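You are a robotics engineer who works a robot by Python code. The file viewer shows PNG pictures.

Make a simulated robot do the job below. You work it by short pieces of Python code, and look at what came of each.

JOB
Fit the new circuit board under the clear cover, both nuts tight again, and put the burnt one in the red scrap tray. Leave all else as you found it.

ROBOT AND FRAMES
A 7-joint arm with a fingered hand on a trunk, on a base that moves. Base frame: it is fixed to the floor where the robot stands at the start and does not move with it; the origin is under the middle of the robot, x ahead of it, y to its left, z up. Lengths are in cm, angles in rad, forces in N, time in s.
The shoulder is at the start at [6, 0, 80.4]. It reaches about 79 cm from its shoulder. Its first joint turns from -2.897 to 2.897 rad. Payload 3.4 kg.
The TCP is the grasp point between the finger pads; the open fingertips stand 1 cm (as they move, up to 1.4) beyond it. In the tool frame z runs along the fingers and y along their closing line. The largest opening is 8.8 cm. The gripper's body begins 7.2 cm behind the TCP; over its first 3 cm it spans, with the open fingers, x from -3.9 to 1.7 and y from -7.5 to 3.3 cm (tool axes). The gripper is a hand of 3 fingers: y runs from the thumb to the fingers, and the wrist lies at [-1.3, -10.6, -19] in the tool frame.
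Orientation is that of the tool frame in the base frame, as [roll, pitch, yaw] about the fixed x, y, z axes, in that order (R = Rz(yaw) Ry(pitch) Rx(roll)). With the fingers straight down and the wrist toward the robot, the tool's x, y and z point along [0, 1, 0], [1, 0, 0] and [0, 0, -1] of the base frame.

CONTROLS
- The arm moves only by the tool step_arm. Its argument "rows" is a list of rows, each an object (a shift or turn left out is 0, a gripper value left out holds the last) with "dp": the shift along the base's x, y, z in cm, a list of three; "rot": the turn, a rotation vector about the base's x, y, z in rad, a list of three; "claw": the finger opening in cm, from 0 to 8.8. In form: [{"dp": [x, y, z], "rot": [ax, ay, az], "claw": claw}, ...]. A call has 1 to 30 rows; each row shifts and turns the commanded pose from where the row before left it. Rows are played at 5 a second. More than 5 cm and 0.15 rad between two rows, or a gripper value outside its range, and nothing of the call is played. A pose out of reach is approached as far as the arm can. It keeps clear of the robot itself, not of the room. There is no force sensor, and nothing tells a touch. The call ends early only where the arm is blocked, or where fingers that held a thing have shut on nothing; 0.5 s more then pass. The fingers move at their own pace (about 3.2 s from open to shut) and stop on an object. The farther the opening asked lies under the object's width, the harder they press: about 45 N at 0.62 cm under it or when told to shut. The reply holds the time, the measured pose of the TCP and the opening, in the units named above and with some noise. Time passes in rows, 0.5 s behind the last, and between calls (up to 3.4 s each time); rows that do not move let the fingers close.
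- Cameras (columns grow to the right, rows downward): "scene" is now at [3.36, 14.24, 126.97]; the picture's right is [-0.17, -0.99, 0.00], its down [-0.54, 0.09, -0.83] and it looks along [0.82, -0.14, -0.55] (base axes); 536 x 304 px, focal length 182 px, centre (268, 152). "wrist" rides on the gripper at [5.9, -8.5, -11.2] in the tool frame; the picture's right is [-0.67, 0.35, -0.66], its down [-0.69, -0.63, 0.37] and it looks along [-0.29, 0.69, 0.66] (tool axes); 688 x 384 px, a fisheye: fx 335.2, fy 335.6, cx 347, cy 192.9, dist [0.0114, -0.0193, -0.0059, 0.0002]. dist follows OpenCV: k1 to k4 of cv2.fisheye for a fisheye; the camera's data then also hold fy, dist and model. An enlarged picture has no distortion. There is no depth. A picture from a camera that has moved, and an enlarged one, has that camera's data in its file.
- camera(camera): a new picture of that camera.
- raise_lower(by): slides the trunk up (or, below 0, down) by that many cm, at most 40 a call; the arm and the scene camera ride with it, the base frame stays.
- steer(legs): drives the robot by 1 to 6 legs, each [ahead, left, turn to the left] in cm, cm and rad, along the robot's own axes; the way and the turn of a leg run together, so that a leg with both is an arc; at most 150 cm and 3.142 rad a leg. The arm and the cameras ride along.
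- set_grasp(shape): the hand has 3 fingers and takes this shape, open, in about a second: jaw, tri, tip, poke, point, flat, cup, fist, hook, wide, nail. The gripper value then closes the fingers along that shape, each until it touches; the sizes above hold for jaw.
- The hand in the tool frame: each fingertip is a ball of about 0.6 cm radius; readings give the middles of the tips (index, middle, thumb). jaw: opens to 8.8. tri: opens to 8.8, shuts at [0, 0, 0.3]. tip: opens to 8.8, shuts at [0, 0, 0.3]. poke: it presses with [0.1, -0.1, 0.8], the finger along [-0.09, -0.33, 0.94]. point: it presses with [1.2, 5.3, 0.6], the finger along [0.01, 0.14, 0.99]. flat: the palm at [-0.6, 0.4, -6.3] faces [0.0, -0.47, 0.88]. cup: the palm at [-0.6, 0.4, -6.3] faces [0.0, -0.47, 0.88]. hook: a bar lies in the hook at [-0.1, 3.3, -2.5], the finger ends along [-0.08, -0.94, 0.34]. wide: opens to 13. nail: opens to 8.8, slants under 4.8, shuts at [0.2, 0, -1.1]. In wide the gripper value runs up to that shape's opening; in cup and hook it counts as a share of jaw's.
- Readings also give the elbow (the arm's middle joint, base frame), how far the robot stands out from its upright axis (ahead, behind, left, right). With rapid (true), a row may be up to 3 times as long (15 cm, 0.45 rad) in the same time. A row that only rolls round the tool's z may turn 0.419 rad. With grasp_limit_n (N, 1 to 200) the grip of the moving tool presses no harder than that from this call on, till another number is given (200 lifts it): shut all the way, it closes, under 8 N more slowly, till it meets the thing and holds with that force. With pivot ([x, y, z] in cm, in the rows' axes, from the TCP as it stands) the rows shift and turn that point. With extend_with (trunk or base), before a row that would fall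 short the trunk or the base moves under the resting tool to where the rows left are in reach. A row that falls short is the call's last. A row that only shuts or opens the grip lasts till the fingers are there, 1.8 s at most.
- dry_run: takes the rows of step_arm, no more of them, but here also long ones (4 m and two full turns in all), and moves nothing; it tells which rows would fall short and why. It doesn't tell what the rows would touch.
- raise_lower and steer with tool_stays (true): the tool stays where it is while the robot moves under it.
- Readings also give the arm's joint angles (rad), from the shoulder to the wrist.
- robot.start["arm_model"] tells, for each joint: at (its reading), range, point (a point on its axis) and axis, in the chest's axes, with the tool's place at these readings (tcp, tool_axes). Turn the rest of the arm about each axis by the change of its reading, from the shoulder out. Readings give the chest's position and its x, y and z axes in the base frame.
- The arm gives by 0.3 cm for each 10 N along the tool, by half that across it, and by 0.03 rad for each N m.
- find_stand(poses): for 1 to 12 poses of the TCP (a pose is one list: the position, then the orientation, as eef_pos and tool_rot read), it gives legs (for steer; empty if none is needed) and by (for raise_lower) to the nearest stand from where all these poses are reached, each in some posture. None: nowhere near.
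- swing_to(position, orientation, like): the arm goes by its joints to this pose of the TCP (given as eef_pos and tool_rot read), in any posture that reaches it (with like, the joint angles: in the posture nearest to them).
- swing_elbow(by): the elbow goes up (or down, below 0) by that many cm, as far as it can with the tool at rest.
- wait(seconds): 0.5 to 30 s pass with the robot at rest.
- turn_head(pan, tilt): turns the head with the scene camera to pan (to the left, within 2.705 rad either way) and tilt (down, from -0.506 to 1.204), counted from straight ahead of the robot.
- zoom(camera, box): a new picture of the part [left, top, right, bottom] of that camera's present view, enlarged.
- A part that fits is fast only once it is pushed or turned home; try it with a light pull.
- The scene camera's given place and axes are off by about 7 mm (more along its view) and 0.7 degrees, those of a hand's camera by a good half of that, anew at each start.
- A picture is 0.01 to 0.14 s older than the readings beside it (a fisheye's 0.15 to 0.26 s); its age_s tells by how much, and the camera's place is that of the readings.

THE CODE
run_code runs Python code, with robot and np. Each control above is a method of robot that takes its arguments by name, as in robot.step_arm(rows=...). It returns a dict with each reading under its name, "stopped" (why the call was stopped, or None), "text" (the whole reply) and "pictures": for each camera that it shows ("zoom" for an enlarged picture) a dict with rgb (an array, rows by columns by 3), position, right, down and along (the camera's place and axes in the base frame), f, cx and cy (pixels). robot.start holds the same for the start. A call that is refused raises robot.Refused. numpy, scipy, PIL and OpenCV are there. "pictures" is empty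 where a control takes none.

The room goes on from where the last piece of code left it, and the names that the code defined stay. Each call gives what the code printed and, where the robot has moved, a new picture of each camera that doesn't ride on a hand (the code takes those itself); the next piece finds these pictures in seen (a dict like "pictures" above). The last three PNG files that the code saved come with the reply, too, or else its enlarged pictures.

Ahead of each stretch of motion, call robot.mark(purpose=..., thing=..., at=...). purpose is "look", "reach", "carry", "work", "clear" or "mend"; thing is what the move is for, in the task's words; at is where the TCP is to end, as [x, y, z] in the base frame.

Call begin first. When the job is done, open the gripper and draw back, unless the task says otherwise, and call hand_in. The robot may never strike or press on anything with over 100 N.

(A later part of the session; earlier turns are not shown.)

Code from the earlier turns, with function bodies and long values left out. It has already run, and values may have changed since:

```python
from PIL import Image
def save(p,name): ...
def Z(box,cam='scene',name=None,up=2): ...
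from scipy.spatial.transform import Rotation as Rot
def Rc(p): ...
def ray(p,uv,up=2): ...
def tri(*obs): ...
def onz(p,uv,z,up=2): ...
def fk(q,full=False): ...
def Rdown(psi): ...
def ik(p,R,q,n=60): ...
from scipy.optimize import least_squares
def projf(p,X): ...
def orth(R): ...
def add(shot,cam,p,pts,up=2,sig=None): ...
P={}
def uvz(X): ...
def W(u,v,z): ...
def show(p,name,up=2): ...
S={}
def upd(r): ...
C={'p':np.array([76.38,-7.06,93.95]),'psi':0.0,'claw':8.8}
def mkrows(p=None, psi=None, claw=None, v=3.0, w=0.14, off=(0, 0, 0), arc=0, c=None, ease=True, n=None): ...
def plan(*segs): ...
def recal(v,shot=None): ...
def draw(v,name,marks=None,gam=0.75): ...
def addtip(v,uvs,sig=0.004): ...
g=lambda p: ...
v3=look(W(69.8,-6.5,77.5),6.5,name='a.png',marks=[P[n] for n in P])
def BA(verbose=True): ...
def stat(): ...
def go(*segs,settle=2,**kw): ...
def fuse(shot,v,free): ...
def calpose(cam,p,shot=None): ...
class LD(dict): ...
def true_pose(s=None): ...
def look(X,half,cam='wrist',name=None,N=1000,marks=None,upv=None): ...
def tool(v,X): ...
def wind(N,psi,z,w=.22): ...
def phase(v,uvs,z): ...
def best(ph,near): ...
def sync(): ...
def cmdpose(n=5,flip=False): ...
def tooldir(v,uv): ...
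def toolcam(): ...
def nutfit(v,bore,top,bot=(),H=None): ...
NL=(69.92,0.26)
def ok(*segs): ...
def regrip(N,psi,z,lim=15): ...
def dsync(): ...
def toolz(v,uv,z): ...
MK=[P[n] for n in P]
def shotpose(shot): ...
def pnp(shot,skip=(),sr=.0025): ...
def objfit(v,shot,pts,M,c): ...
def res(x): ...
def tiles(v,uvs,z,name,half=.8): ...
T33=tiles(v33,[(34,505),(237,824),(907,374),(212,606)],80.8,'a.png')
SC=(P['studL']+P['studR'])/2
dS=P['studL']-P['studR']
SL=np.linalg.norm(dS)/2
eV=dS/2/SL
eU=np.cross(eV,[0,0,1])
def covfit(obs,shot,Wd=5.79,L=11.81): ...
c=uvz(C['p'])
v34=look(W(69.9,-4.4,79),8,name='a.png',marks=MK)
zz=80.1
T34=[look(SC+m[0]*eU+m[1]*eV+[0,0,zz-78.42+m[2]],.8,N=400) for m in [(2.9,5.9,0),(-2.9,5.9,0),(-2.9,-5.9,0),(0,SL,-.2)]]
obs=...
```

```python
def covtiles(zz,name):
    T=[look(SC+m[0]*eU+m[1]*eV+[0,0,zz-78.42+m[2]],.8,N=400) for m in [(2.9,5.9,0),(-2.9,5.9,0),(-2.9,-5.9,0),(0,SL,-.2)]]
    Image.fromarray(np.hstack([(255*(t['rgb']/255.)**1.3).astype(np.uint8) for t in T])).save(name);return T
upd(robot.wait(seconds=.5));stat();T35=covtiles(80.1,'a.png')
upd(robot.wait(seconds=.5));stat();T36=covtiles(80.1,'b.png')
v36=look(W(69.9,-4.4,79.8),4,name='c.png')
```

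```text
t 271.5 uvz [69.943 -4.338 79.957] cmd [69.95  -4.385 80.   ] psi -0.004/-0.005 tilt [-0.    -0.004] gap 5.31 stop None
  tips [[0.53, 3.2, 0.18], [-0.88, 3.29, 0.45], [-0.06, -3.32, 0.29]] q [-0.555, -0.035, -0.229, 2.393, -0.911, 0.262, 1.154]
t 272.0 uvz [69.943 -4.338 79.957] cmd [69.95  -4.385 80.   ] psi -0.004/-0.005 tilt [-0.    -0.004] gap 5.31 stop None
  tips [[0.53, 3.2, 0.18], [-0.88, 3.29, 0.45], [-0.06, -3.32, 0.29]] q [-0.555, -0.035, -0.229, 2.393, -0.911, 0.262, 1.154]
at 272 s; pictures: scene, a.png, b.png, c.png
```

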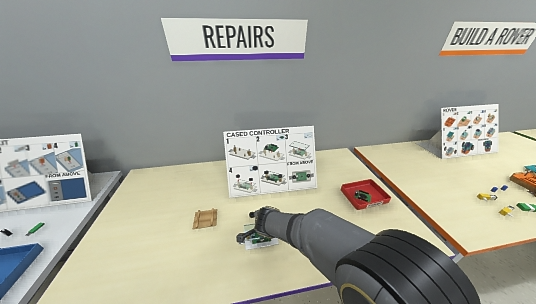

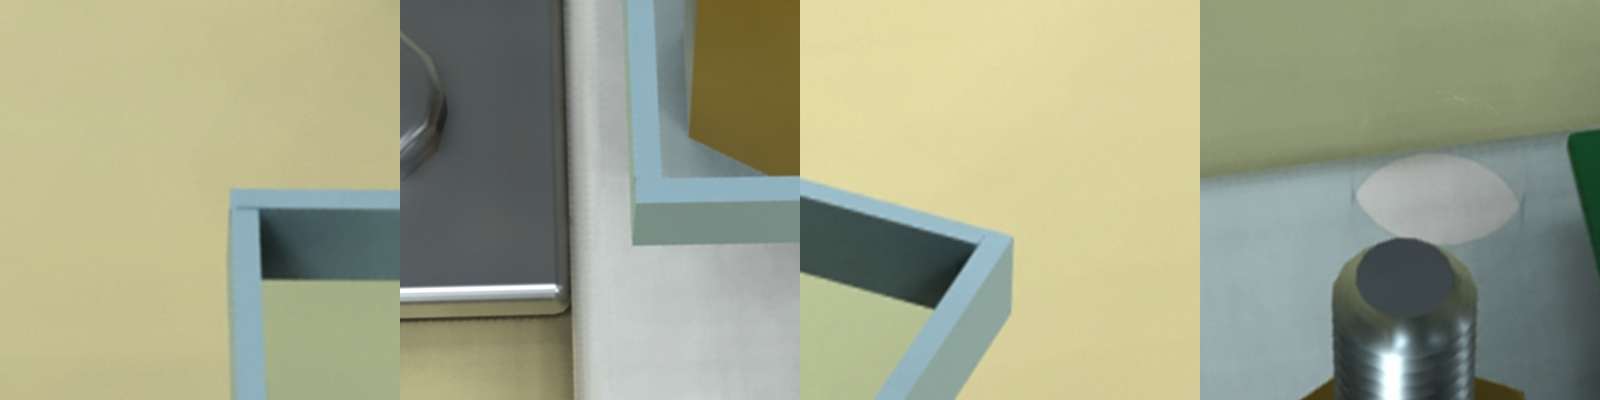

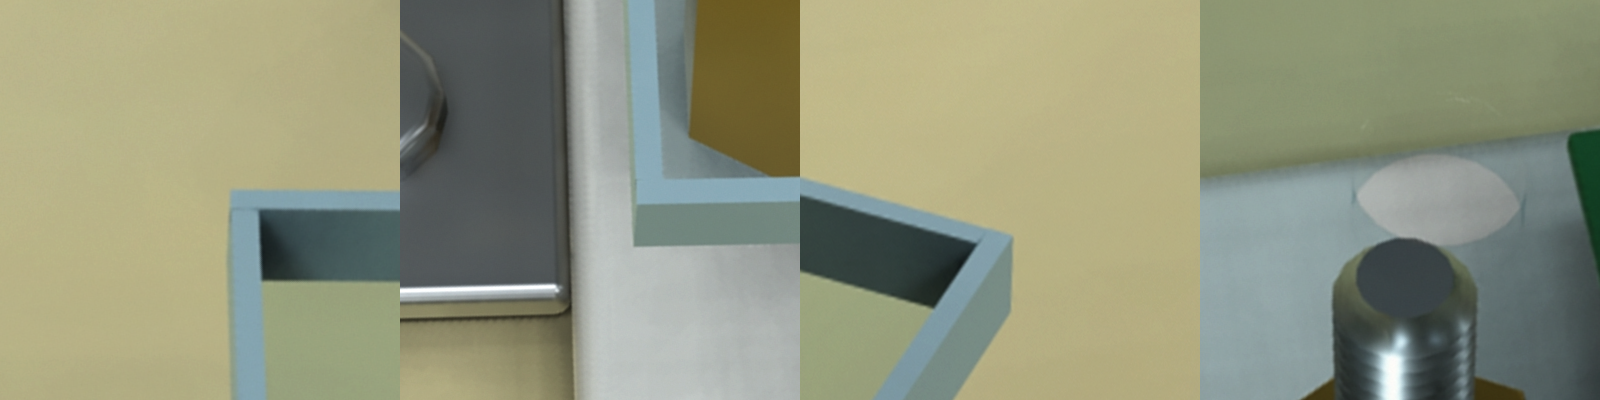

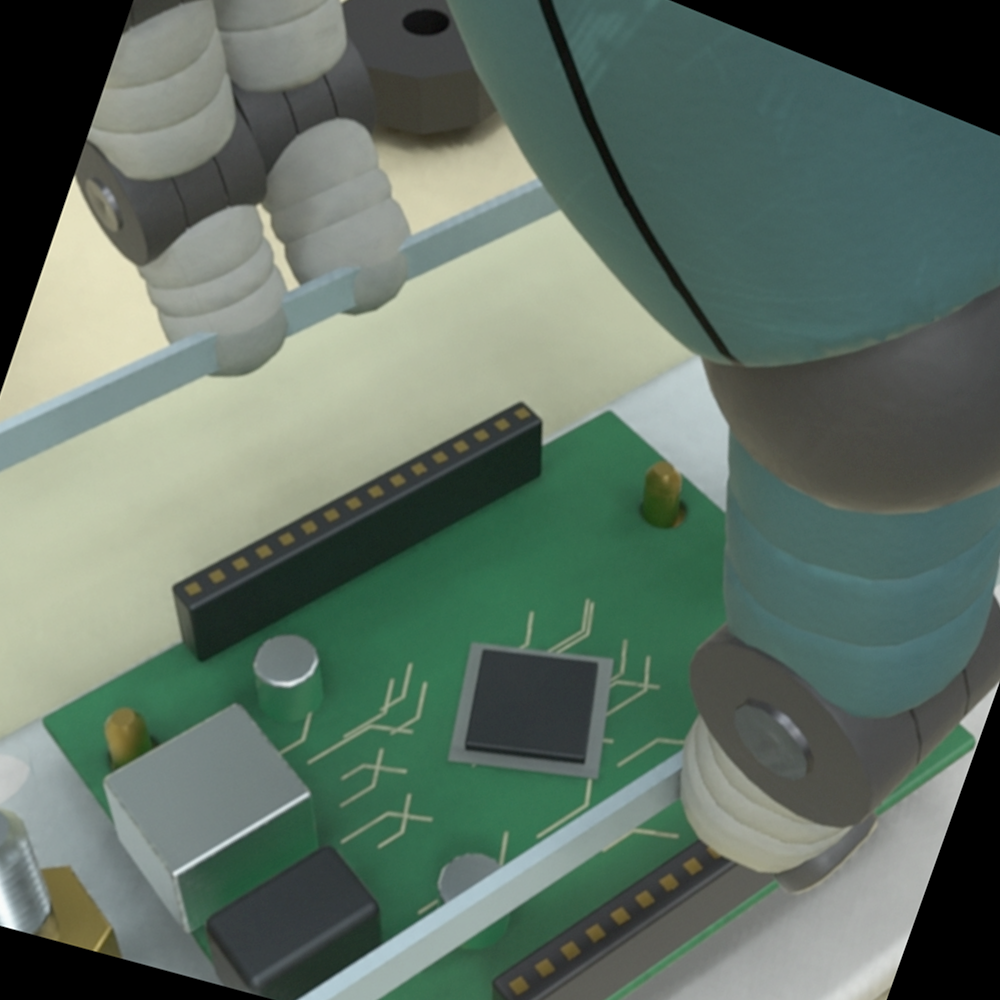

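```python
add('w36','wrist',v36,dict(p1=(124,717),p4=(663,470),tnR=(425,21)),up=1)
add('w36','wrist',T36[3],dict(studL=(205,277)),up=1)
v36b=look(P['scrL'],2.2,N=600,name='a.png',marks=MK)
pnp('w36')
obs=[(T36[0],'FL',(230,190)),(T36[1],'NL',(238,204)),(T36[1],'NLb',(235,247)),(T36[2],'NR',(213,237)),(T36[2],'NRb',(211,311)),(T36[3],'H',(238,200))]
x=covfit(obs,'w36',5.81,11.82);x=covfit(obs,'w34',5.81,11.82)
```

```text
w36 tcp [69.989 -4.288 80.063] psi -0.0022 tilt [ 0.003 -0.004] rms 0.79
cover off seat [ 0.025 -0.123  1.658] rot [ 0.029 -0.009  0.006] t 0.407 sd [0.015 0.005 0.017 0.003 0.007 0.002 0.019] rms 0.94
cover off seat [ 0.045 -0.135  1.614] rot [ 0.029 -0.011  0.006] t 0.407 sd [0.015 0.005 0.017 0.003 0.007 0.002 0.019] rms 0.95
at 272 s; pictures: a.png
```

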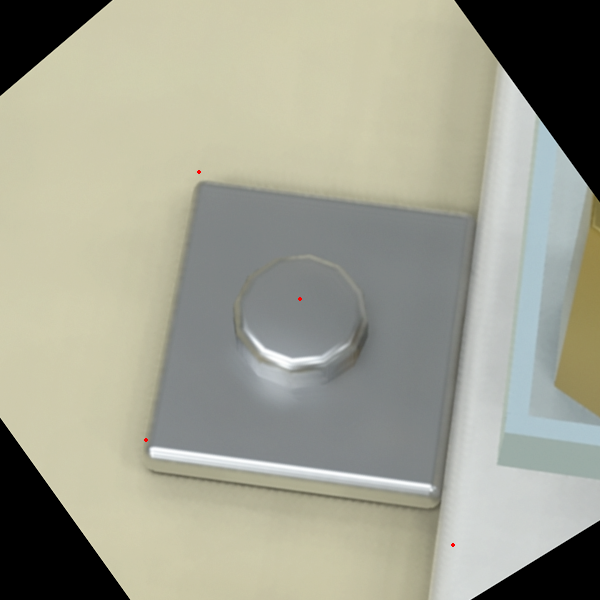

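```python
c=uvz(C['p'])
go(dict(p=(c[0]-.03,c[1]+.12,c[2]),psi=C['psi']-.003,n=1),dict(),dict(p=(c[0]-.03,c[1]+.12,c[2]-.75),v=.25),settle=2)
T37=covtiles(79.3,'b.png');v37=look(W(69.9,-4.4,78.7),8,name='a.png',marks=MK)
```

```text
t 273.9 uvz [69.882 -4.274 79.203] cmd [69.92  -4.265 79.25 ] psi -0.006/-0.008 tilt [ 0.001 -0.003] gap 5.31 stop None
  tips [[0.53, 3.2, 0.18], [-0.88, 3.29, 0.45], [0.0, -3.34, 0.26]] q [-0.55, -0.014, -0.222, 2.402, -0.998, 0.243, 1.25]
at 274 s; pictures: scene, b.png, a.png
```

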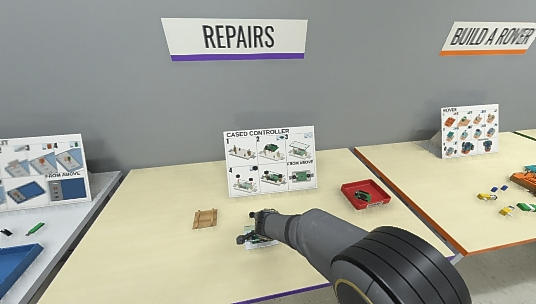

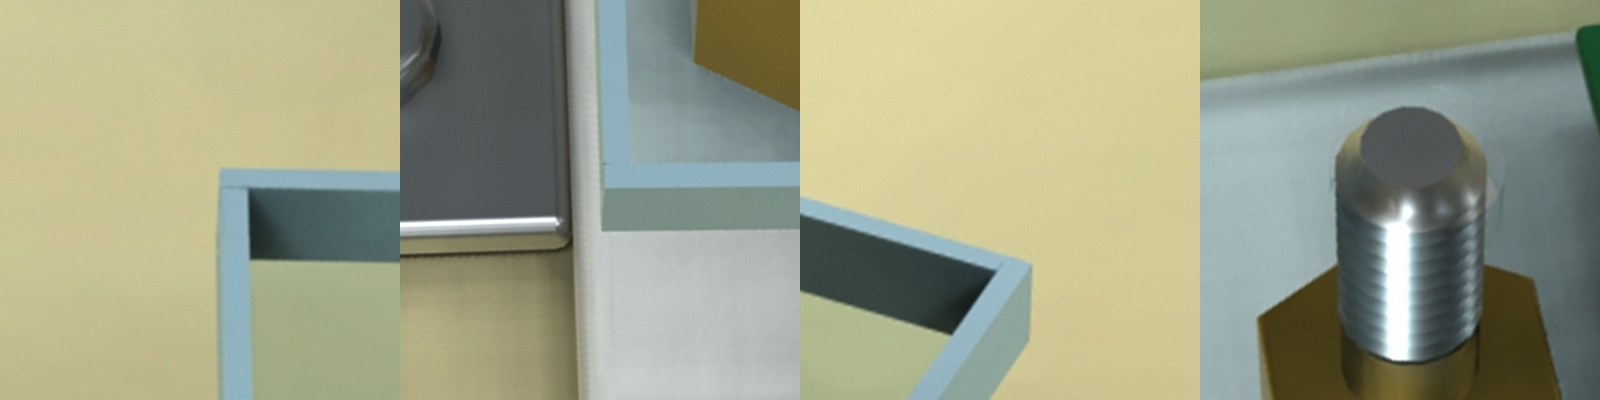

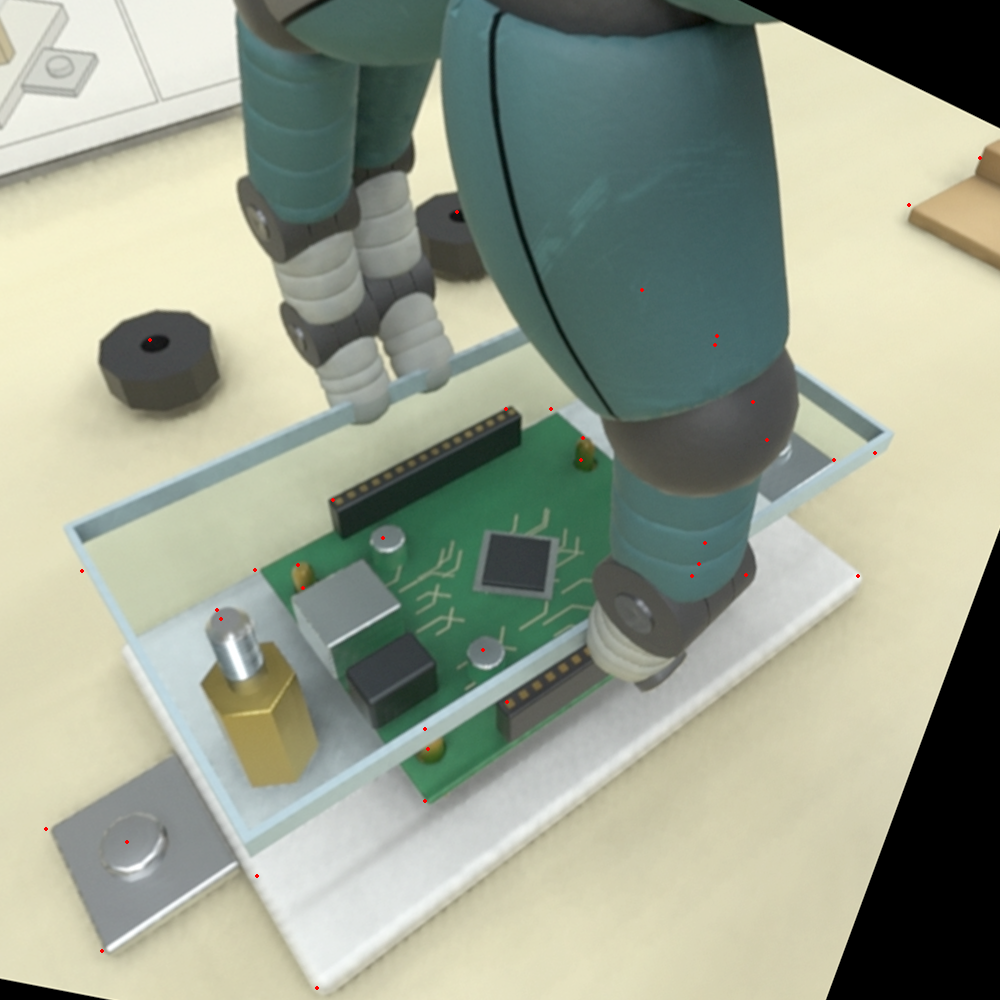

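```python
c=uvz(C['p'])
go(dict(p=(c[0],c[1]+.02,c[2]-.93),v=.3),settle=2)
T38=covtiles(78.42,'b.png');v38=look(W(69.9,-4.4,78),7.5,name='a.png',marks=MK)
```

```text
t 275.6 uvz [69.97  -4.182 78.411] cmd [69.92  -4.245 78.32 ] psi -0.004/-0.008 tilt [ 0.002 -0.002] gap 5.31 stop None
  tips [[0.53, 3.2, 0.18], [-0.88, 3.29, 0.45], [0.0, -3.34, 0.26]] q [-0.548, 0.014, -0.22, 2.405, -1.098, 0.222, 1.356]
at 276 s; pictures: scene, b.png, a.png
```

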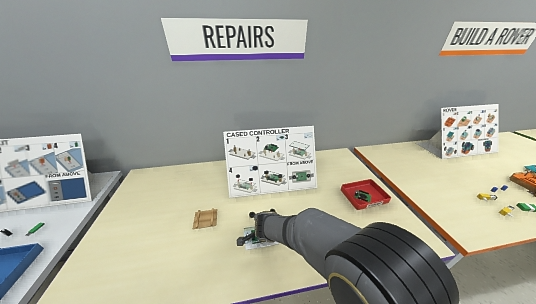

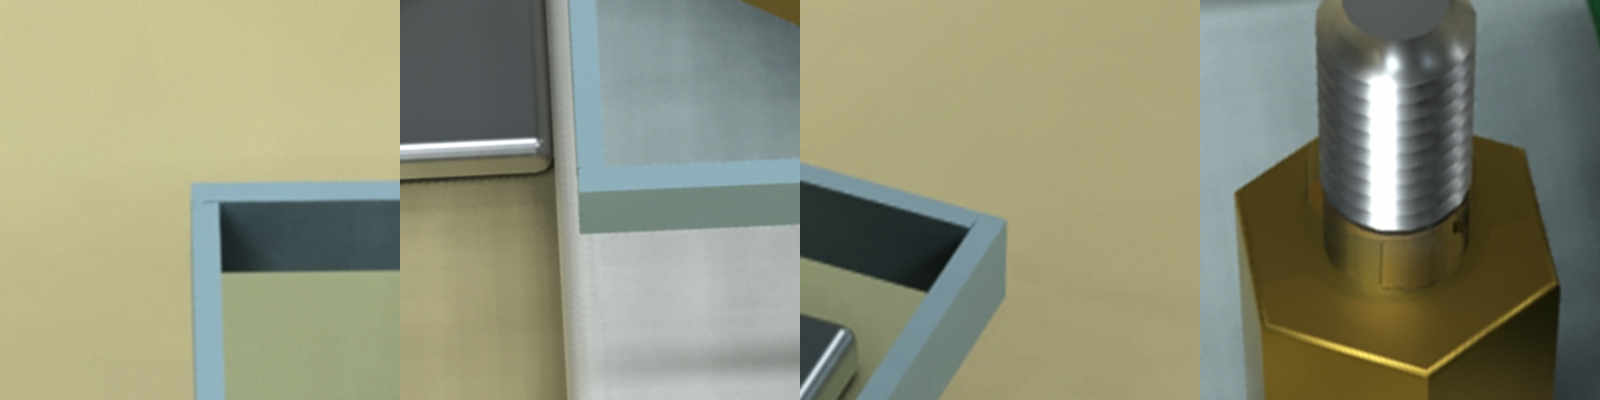

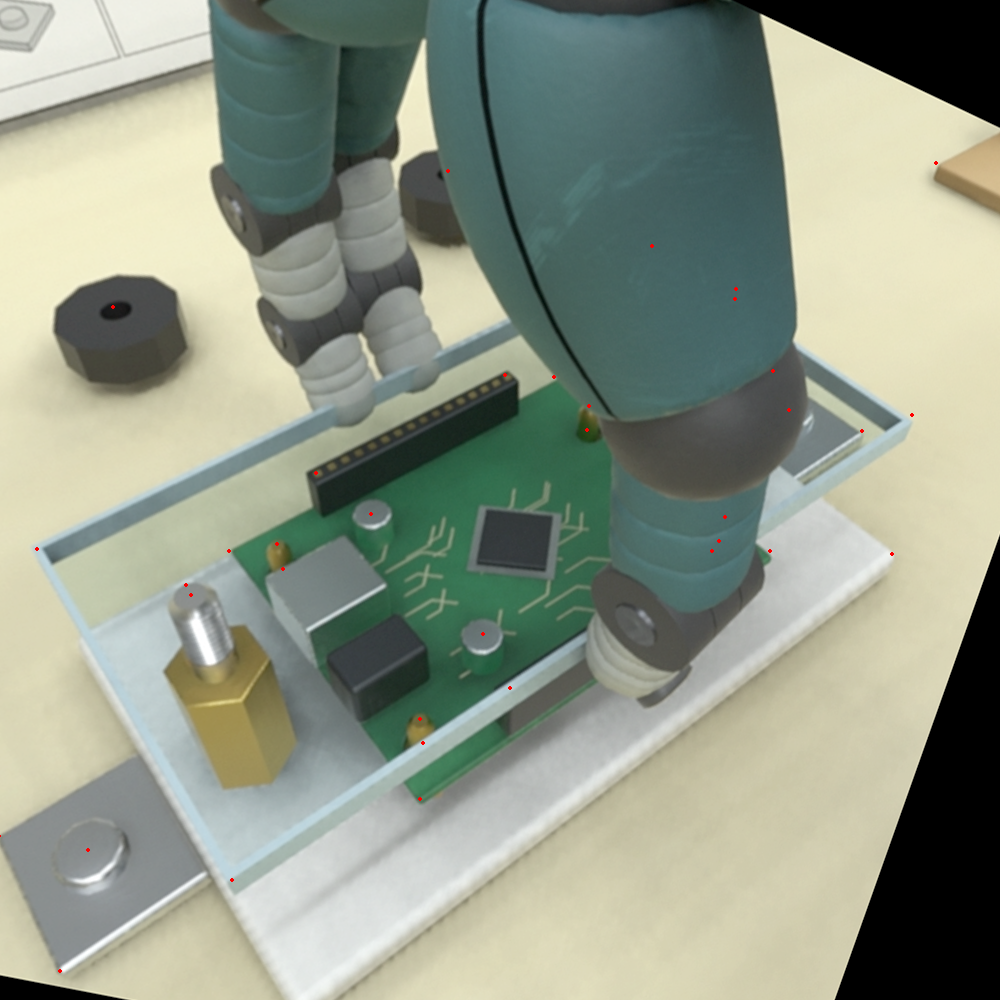

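```python
c=uvz(C['p'])
robot.mark(purpose='clear',thing='the clear cover',at=W(c[0],c[1],81).tolist())
go(dict(claw=7.4),dict(p=(c[0],c[1],81.2),v=1.6),settle=2)
v39=look(W(69.9,-4.4,78),7.5,name='a.png',marks=MK);dsync();C['psi']=(C['psi']+S['psi'])/2
tl=uvz(P['tnL'])
robot.mark(purpose='reach',thing='the left nut',at=W(tl[0],tl[1],76.27).tolist())
go(*ok(dict(p=(tl[0],tl[1]+.05,78.6),psi=0,arc=1.8,claw=4.2,v=2.4)),settle=2)
v40=look(P['tnL']-[0,0,.4],3.5,name='b.png',marks=MK)
```

```text
t 278.0 uvz [70.034 -4.187 81.16 ] cmd [69.92  -4.245 81.2  ] psi -0.004/-0.008 tilt [ 0.002 -0.003] gap 7.45 stop None
  tips [[0.55, 4.36, 0.3], [-0.87, 4.26, 0.39], [0.0, -4.35, 0.25]] q [-0.559, -0.065, -0.227, 2.377, -0.817, 0.297, 1.056]
   drift [ 0.086  0.095 -0.013]
t 280.1 uvz [79.96  -2.041 78.591] cmd [80.037 -2.149 78.6  ] psi -0.004/0.000 tilt [ 0.002 -0.002] gap 4.17 stop None
  tips [[0.58, 2.69, 0.3], [-0.92, 2.69, 0.3], [0.0, -2.83, 0.36]] q [-0.483, 0.34, -0.208, 1.974, -0.515, 0.244, 0.775]
at 280 s; pictures: scene, a.png, b.png
```

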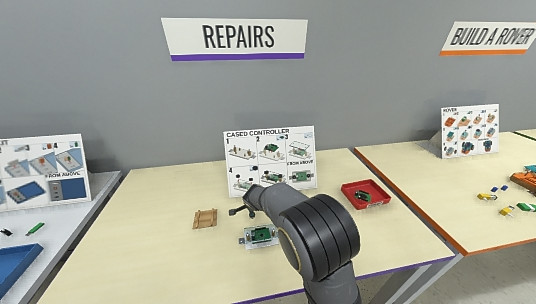

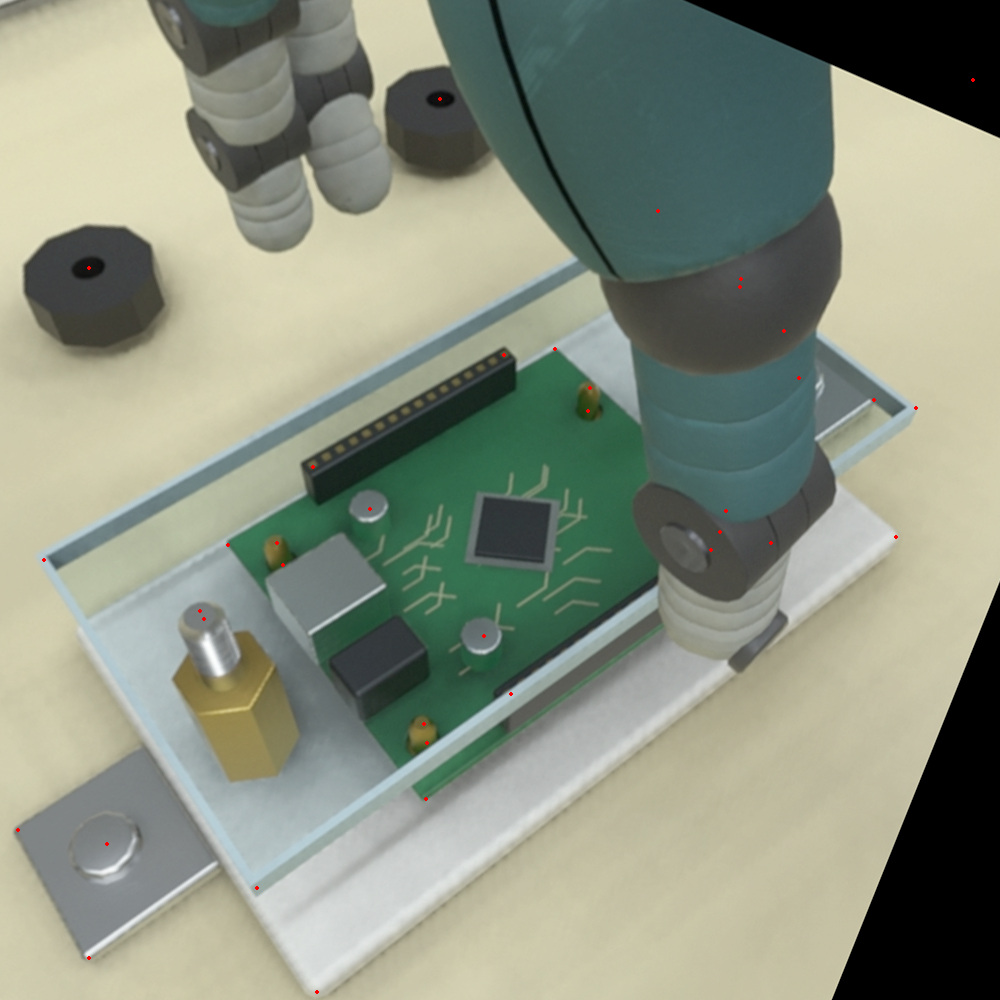

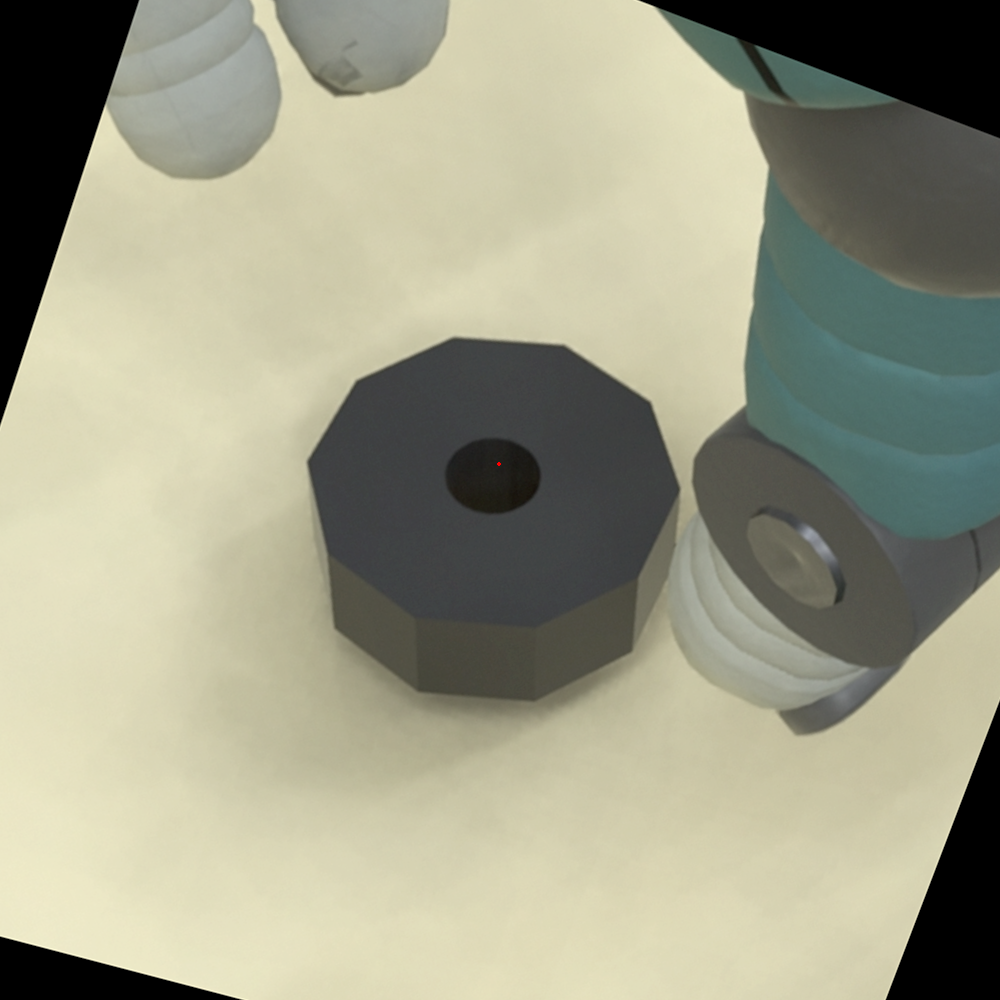

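```python
c_,ax=nutfit(v40,(493,476),[(307,462),(357,380),(455,337),(565,345),(651,401),(680,489),(638,578),(537,626),(416,618),(329,556)],[(6,(632,652)),(7,(535,701)),(8,(418,691)),(9,(334,629))],H=.91)
d=S['Rf']@(c_-[-.1,.02,-.15]);print(uvz(d),uvz(S['pf']+d));tgt=uvz(C['p']+d);tgt[2]=max(tgt[2],76.22)
go(dict(p=tuple(tgt),v=1.0),dict(claw=1.5),dict(),settle=1,grasp_limit_n=12)
v41=look(S['pt']-[0,0,.3],3.5,name='a.png',N=700)
assert 1.7<S['finger_gap']<2.5
robot.mark(purpose='carry',thing='the left nut',at=W(*NL,79.9).tolist())
NL=tuple(uvz(P['studL'])[:2]);NR=tuple(uvz(P['studR'])[:2])
go(*ok(dict(p=(tgt[0],tgt[1],78.6),v=.9,ease=False),dict(p=(*NL,81.5),psi=3.1,off=(-.15,.05,0),arc=2.2,w=.149)),settle=4)
v42=look(W(*NL,80.6),3.5,name='b.png',marks=MK)
v42b=look(W(69.9,-2,77.5),6,name='c.png',marks=MK)
```

```text
nut top [-0.138  0.155  2.306] [0.015 0.021 0.034] axis [0.003 0.002 1.   ] [0.006 0.006] ph 0.101 h 0.91 rms 0.5
[ 0.139 -0.045 -2.456] [80.08  -2.088 76.125]
t 283.0 uvz [80.187 -2.13  76.213] cmd [80.176 -2.194 76.22 ] psi -0.004/0.000 tilt [ 0.002 -0.003] gap 2.08 stop None
  tips [[0.5, 1.51, 0.32], [-0.97, 1.66, 0.35], [0.0, -1.6, 0.23]] q [-0.529, 0.408, -0.265, 1.977, -0.546, 0.175, 0.831]
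t 289.1 uvz [69.917  0.088 81.473] cmd [69.949  0.129 81.5  ] psi 3.100/3.100 tilt [-0.004  0.001] gap 1.89 stop None
  tips [[0.51, 1.38, 0.28], [-0.9, 1.44, 0.32], [-0.05, -1.57, 0.16]] q [0.356, 1.072, 1.21, 1.297, -0.501, 1.838, -2.279]
at 289 s; pictures: scene, a.png, b.png, c.png
```

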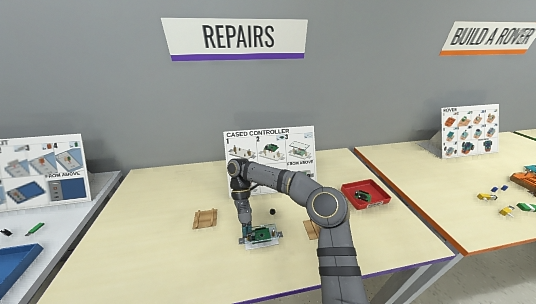

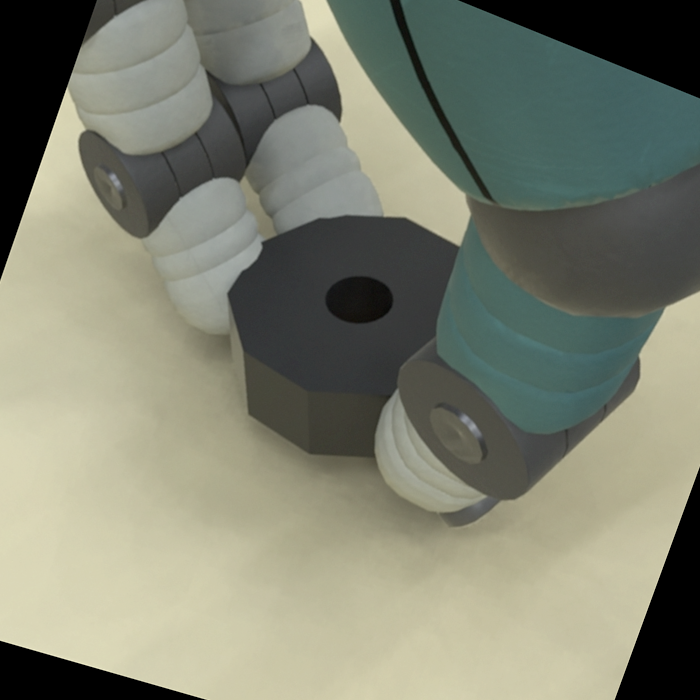

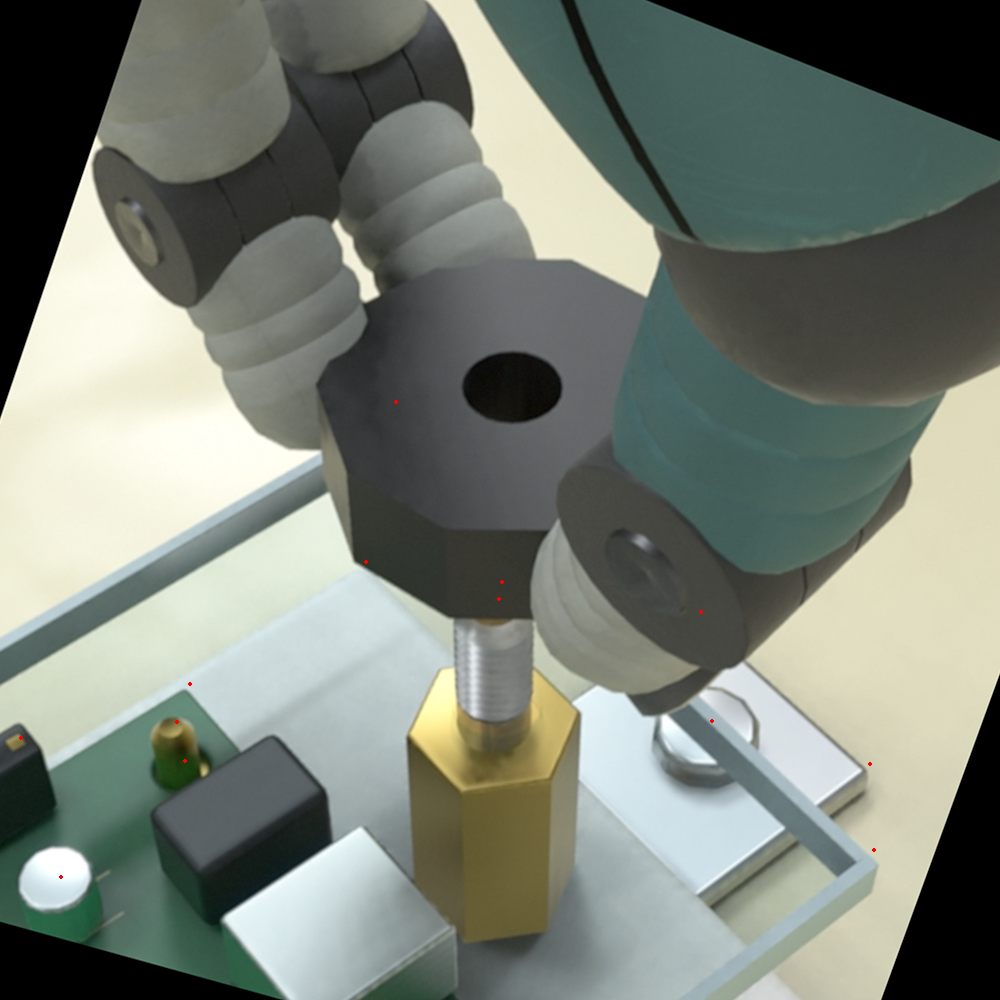

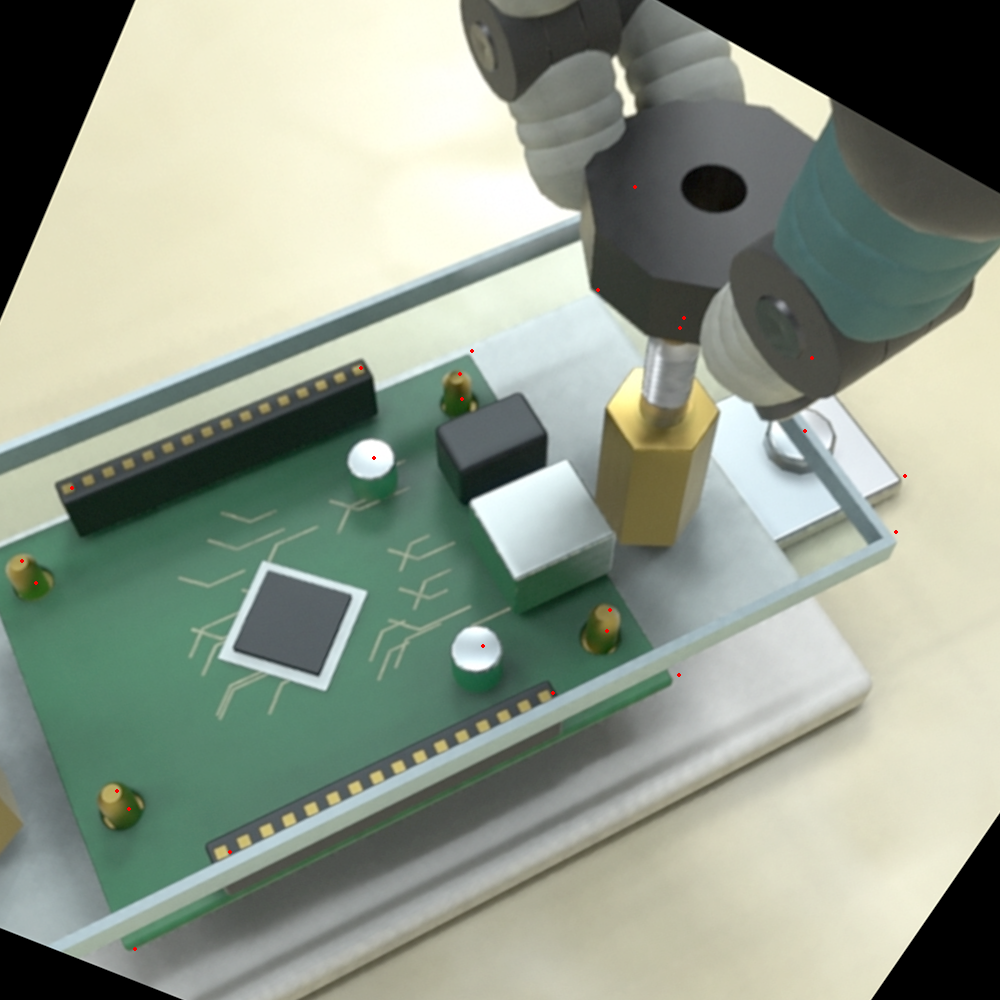

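```python
pt,Rt=pnp('w3');print('check',(P['nutR']-pt)@Rt,(P['studR']-pt)@Rt)
nutfit(v3,(283,463),[(170,466),(199,407),(258,377),(326,377),(378,408),(397,464),(369,523),(310,561),(240,562),(185,525)],[(7,(317,596))],H=.91)
add('w42','wrist',v42b,dict(p2=(458,379),p1=(605,613),p3=(19,562),p4=(111,793),tabLF=(901,480)),up=1)
pt,Rt=pnp('w42')
c_,ax=nutfit(v42,(512,387),[(317,385),(347,474),(446,530),(570,259)],[(1,(354,562)),(2,(448,617))],H=.91)
def nutrep(c_,ax,pt,Rt,stud):
    print('top',uvz(pt+Rt@c_-P[stud]),'bottom',uvz(pt+Rt@(c_+1.23*ax)-P[stud]),'axis',uvz(Rt@ax),'stud in tool',(P[stud]-pt)@Rt)
nutrep(c_,ax,pt,Rt,'studL');print(uvz(P['nutL']),uvz(P['studL']))
vz=look(S['pf']+S['Rf']@c_-[0,0,.3],1.8);draw(vz,'a.png',gam=.5)
```

```text
w3 tcp [70.055 -9.219 83.005] psi -2.5988 tilt [ 0.002 -0.001] rms 0.99
check [-0.133  0.052  3.33 ] [-0.13   0.062  3.514]
nut top [-0.164  0.11   3.453] [0.019 0.025 0.045] axis [-0.065  0.028  0.998] [0.008 0.008] ph 0.262 h 0.91 rms 1.1
w42 tcp [69.947  0.135 81.517] psi -3.181 tilt [-0.004  0.001] rms 0.92
nut top [-0.302  0.055 -0.19 ] [0.026 0.038 0.05 ] axis [-0.006  0.005  1.   ] [0.009 0.007] ph 0.025 h 0.91 rms 0.4
top [-0.     0.158  2.231] bottom [-0.012  0.167  1.001] axis [-0.009  0.007 -1.   ] stud in tool [-0.141  0.039  2.041]
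[69.919  0.29  79.676] [69.905  0.281 79.476]
at 289 s; pictures: a.png
```

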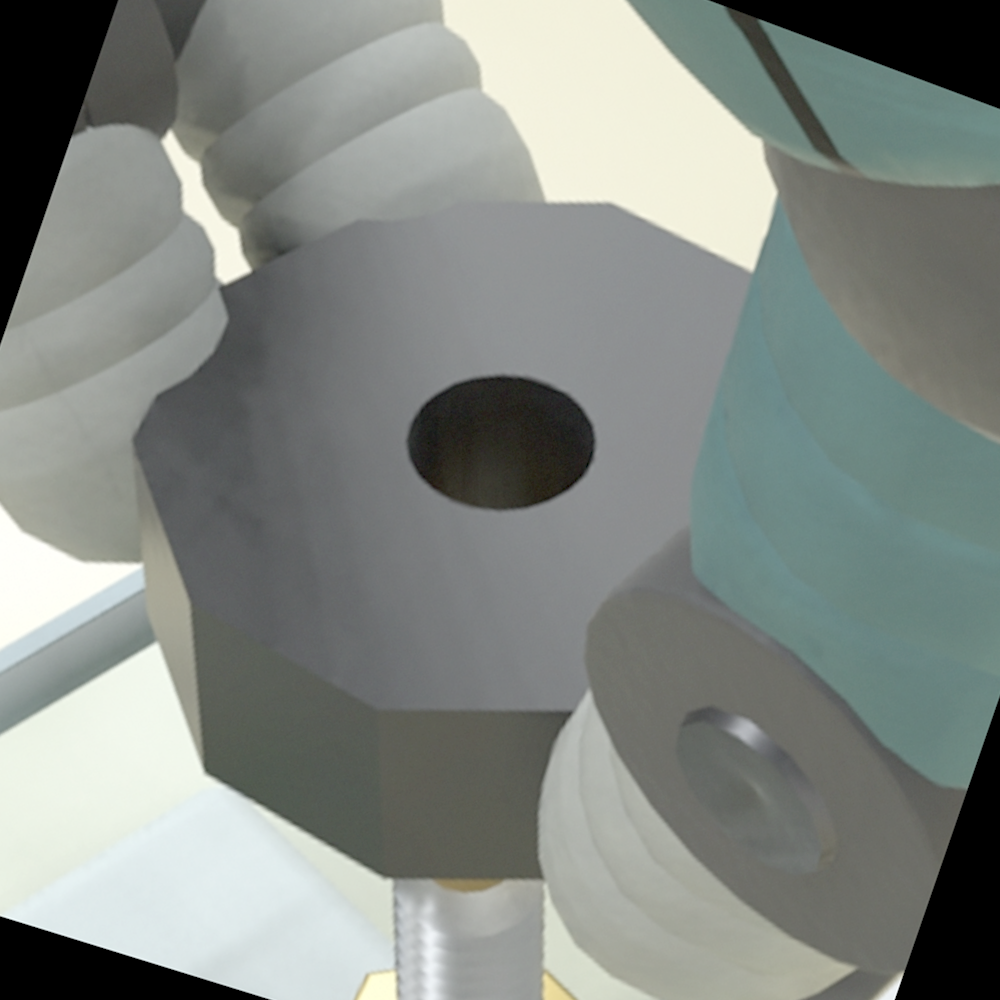

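```python
nutfit(vz,(501,442),[(133,440),(191,604),(378,709),(609,203)],[(1,(204,771)),(2,(383,878))],H=.91)
C['p']=pt.copy();OF=(-.265,0.01,0)
go(dict(p=(*NL,80.8),off=OF,v=.5),dict(p=(*NL,79.72),off=OF,v=.25),settle=2)
v43=look(W(*NL,79.3),3.5,name='a.png',marks=MK)
```

```text
nut top [-0.282  0.026 -0.228] [0.026 0.038 0.05 ] axis [ 0.002 -0.001  1.   ] [0.009 0.007] ph 0.025 h 0.91 rms 0.2
t 291.8 uvz [69.881  0.008 79.795] cmd [69.904  0.016 79.72 ] psi 3.097/3.100 tilt [-0.004  0.001] gap 1.84 stop None
  tips [[0.51, 1.38, 0.28], [-0.9, 1.44, 0.32], [0.04, -1.58, 0.28]] q [0.36, 1.093, 1.192, 1.319, -0.517, 1.801, -2.286]
at 292 s; pictures: scene, a.png
```

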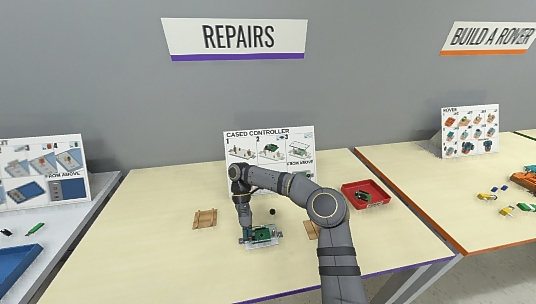

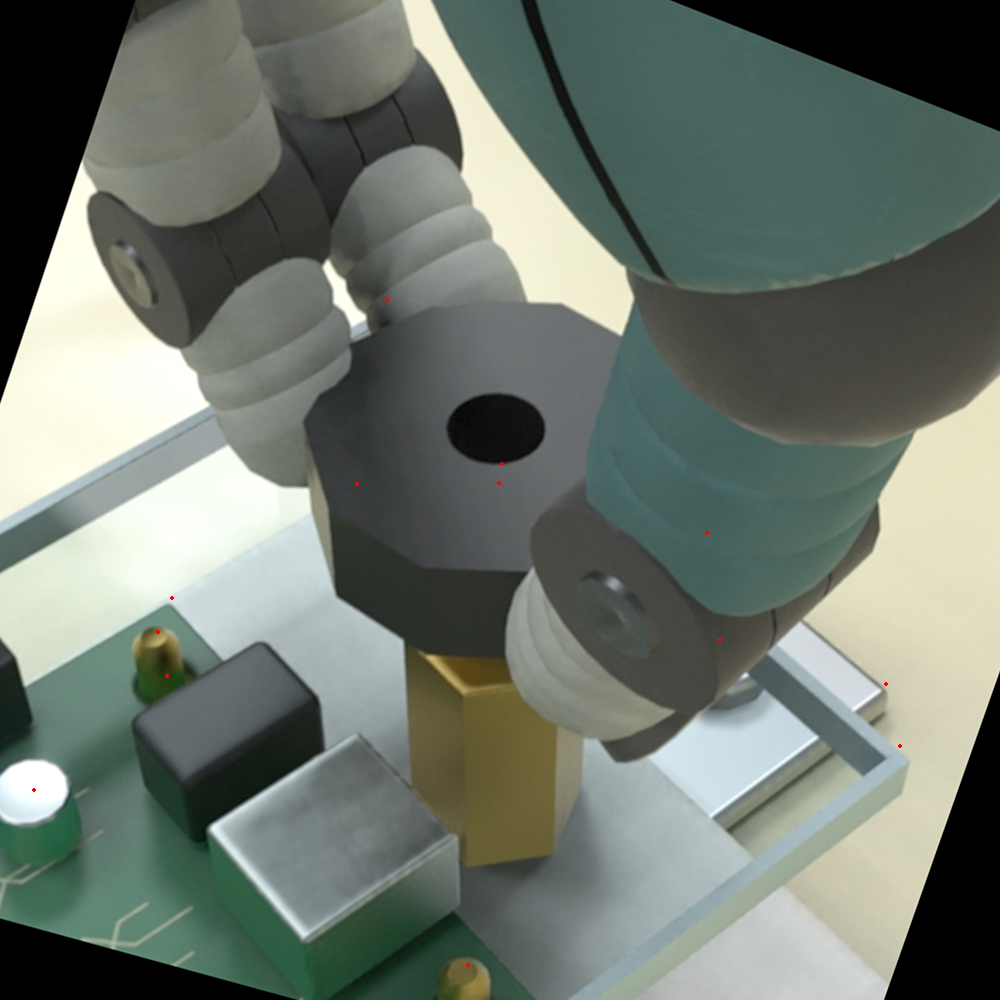

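```python
robot.mark(purpose='work',thing='the left nut',at=W(*NL,79.5).tolist())
go(*ok(dict(p=(*NL,79.58),psi=-1.95,off=OF,w=.149)),settle=1)
v44=look(W(*NL,79.3),3.5,name='a.png',marks=MK)
vz=look(W(*NL,79.9),0.9,N=500);draw(vz,'b.png',gam=.4)
```

```text
t 300.1 uvz [70.135  0.153 79.743] cmd [70.155  0.192 79.58 ] psi -1.950/-1.950 tilt [ 0.001 -0.004] gap 1.82 stop None
  tips [[0.51, 1.38, 0.28], [-0.79, 1.53, 0.34], [0.0, -1.51, 0.19]] q [-0.145, 0.686, 0.579, 1.504, -0.634, 1.684, 2.812]
at 300 s; pictures: scene, a.png, b.png
```

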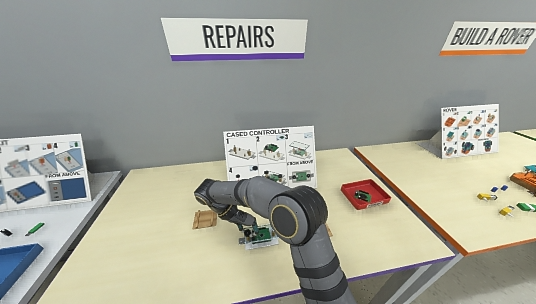

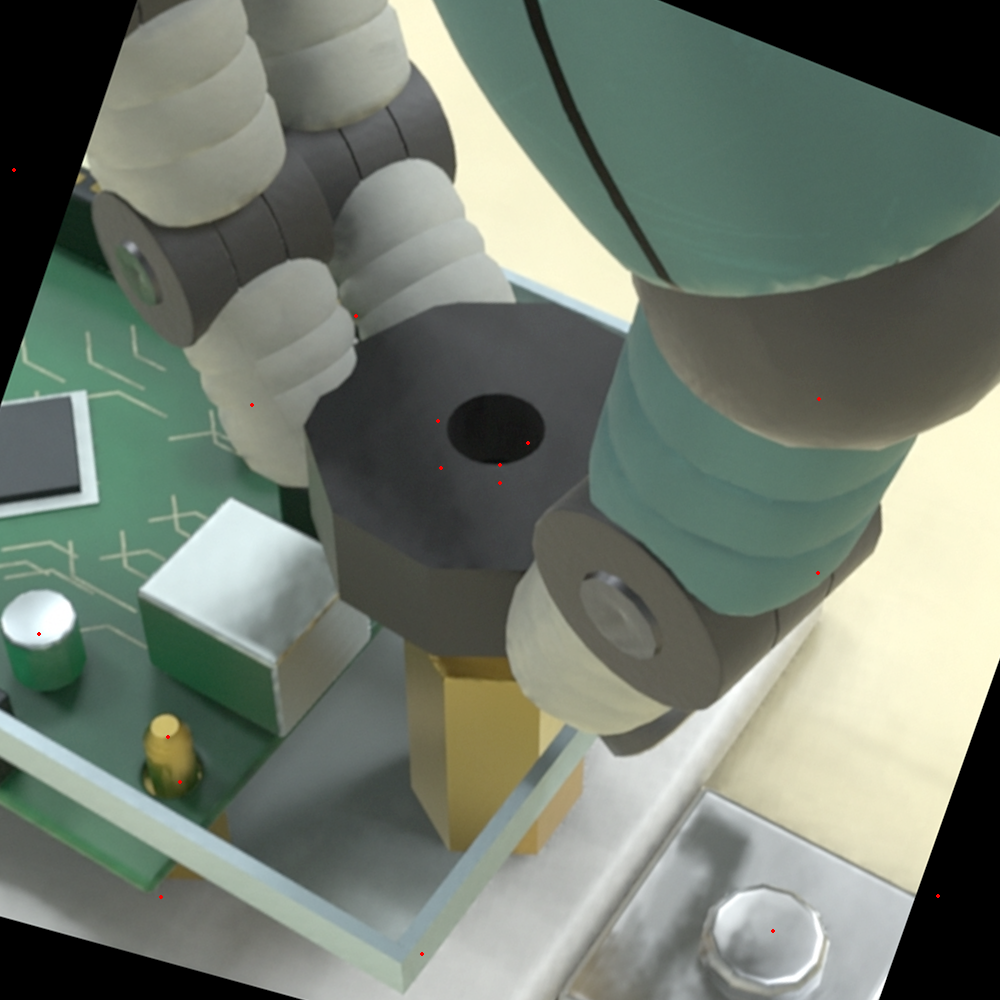

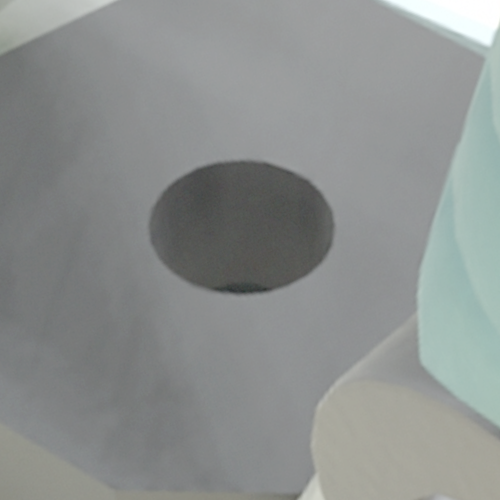

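```python
for z,nm in ((79.74,'a.png'),(79.66,'b.png')):
    ok(dict(psi=3.33,w=.22),dict(psi=-2.0,w=.22))
    regrip(NL,3.33,z)
    go(*ok(dict(p=(*NL,z-.07),psi=C['psi']-.08,n=1),dict(psi=-2.0,w=.2)),settle=0)
    v=look(W(*NL,79.3),3.5,name=nm,marks=MK)
    assert 1.6<S['finger_gap']<2.5 and S['pt'][2]<z+.3
```

```text
t 307.1 uvz [70.112  0.163 79.796] cmd [70.155  0.192 79.58 ] psi 3.082/3.080 tilt [-0.002  0.006] gap 4.16 stop None
  tips [[0.49, 2.73, 0.23], [-0.97, 2.72, 0.37], [0.02, -2.69, 0.19]] q [0.367, 1.121, 1.225, 1.307, -0.541, 1.808, -2.26]
   drift [-0.014  0.023  0.166]
t 309.5 uvz [69.935  0.207 79.747] cmd [69.905  0.281 79.74 ] psi 3.330/3.330 tilt [-0.002  0.005] gap 1.98 stop None
  tips [[0.64, 1.64, 0.29], [-0.84, 1.49, 0.28], [0.01, -1.46, 0.17]] q [0.302, 1.127, 1.222, 1.29, -0.63, 1.897, -2.44]
t 316.3 uvz [69.848  0.303 79.66 ] cmd [69.905  0.281 79.67 ] psi -1.994/-2.000 tilt [ 0.001 -0.004] gap 1.85 stop None
  tips [[0.53, 1.58, 0.28], [-0.91, 1.35, 0.39], [0.12, -1.58, 0.18]] q [-0.133, 0.698, 0.597, 1.496, -0.621, 1.698, 2.855]
t 323.6 uvz [69.847  0.248 79.612] cmd [69.905  0.281 79.67 ] psi 3.083/3.080 tilt [-0.003  0.002] gap 4.13 stop None
  tips [[0.48, 2.56, 0.31], [-0.91, 2.7, 0.26], [0.02, -2.71, 0.12]] q [0.312, 1.011, 1.061, 1.321, -0.41, 1.754, -2.346]
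   drift [-0.014 -0.002 -0.049]
t 326.0 uvz [69.849  0.276 79.615] cmd [69.905  0.281 79.66 ] psi 3.333/3.330 tilt [-0.005 -0.   ] gap 1.98 stop None
  tips [[0.5, 1.41, 0.28], [-0.88, 1.41, 0.16], [0.04, -1.67, 0.15]] q [0.244, 1.028, 1.063, 1.29, -0.513, 1.847, -2.522]
t 332.8 uvz [69.801  0.259 79.478] cmd [69.905  0.281 79.59 ] psi -1.996/-2.000 tilt [ 0.003 -0.002] gap 2.04 stop None
  tips [[0.5, 1.41, 0.28], [-0.89, 1.36, 0.05], [0.04, -1.67, 0.15]] q [-0.211, 0.667, 0.48, 1.503, -0.562, 1.662, 2.817]
at 333 s; pictures: scene, a.png, b.png
```

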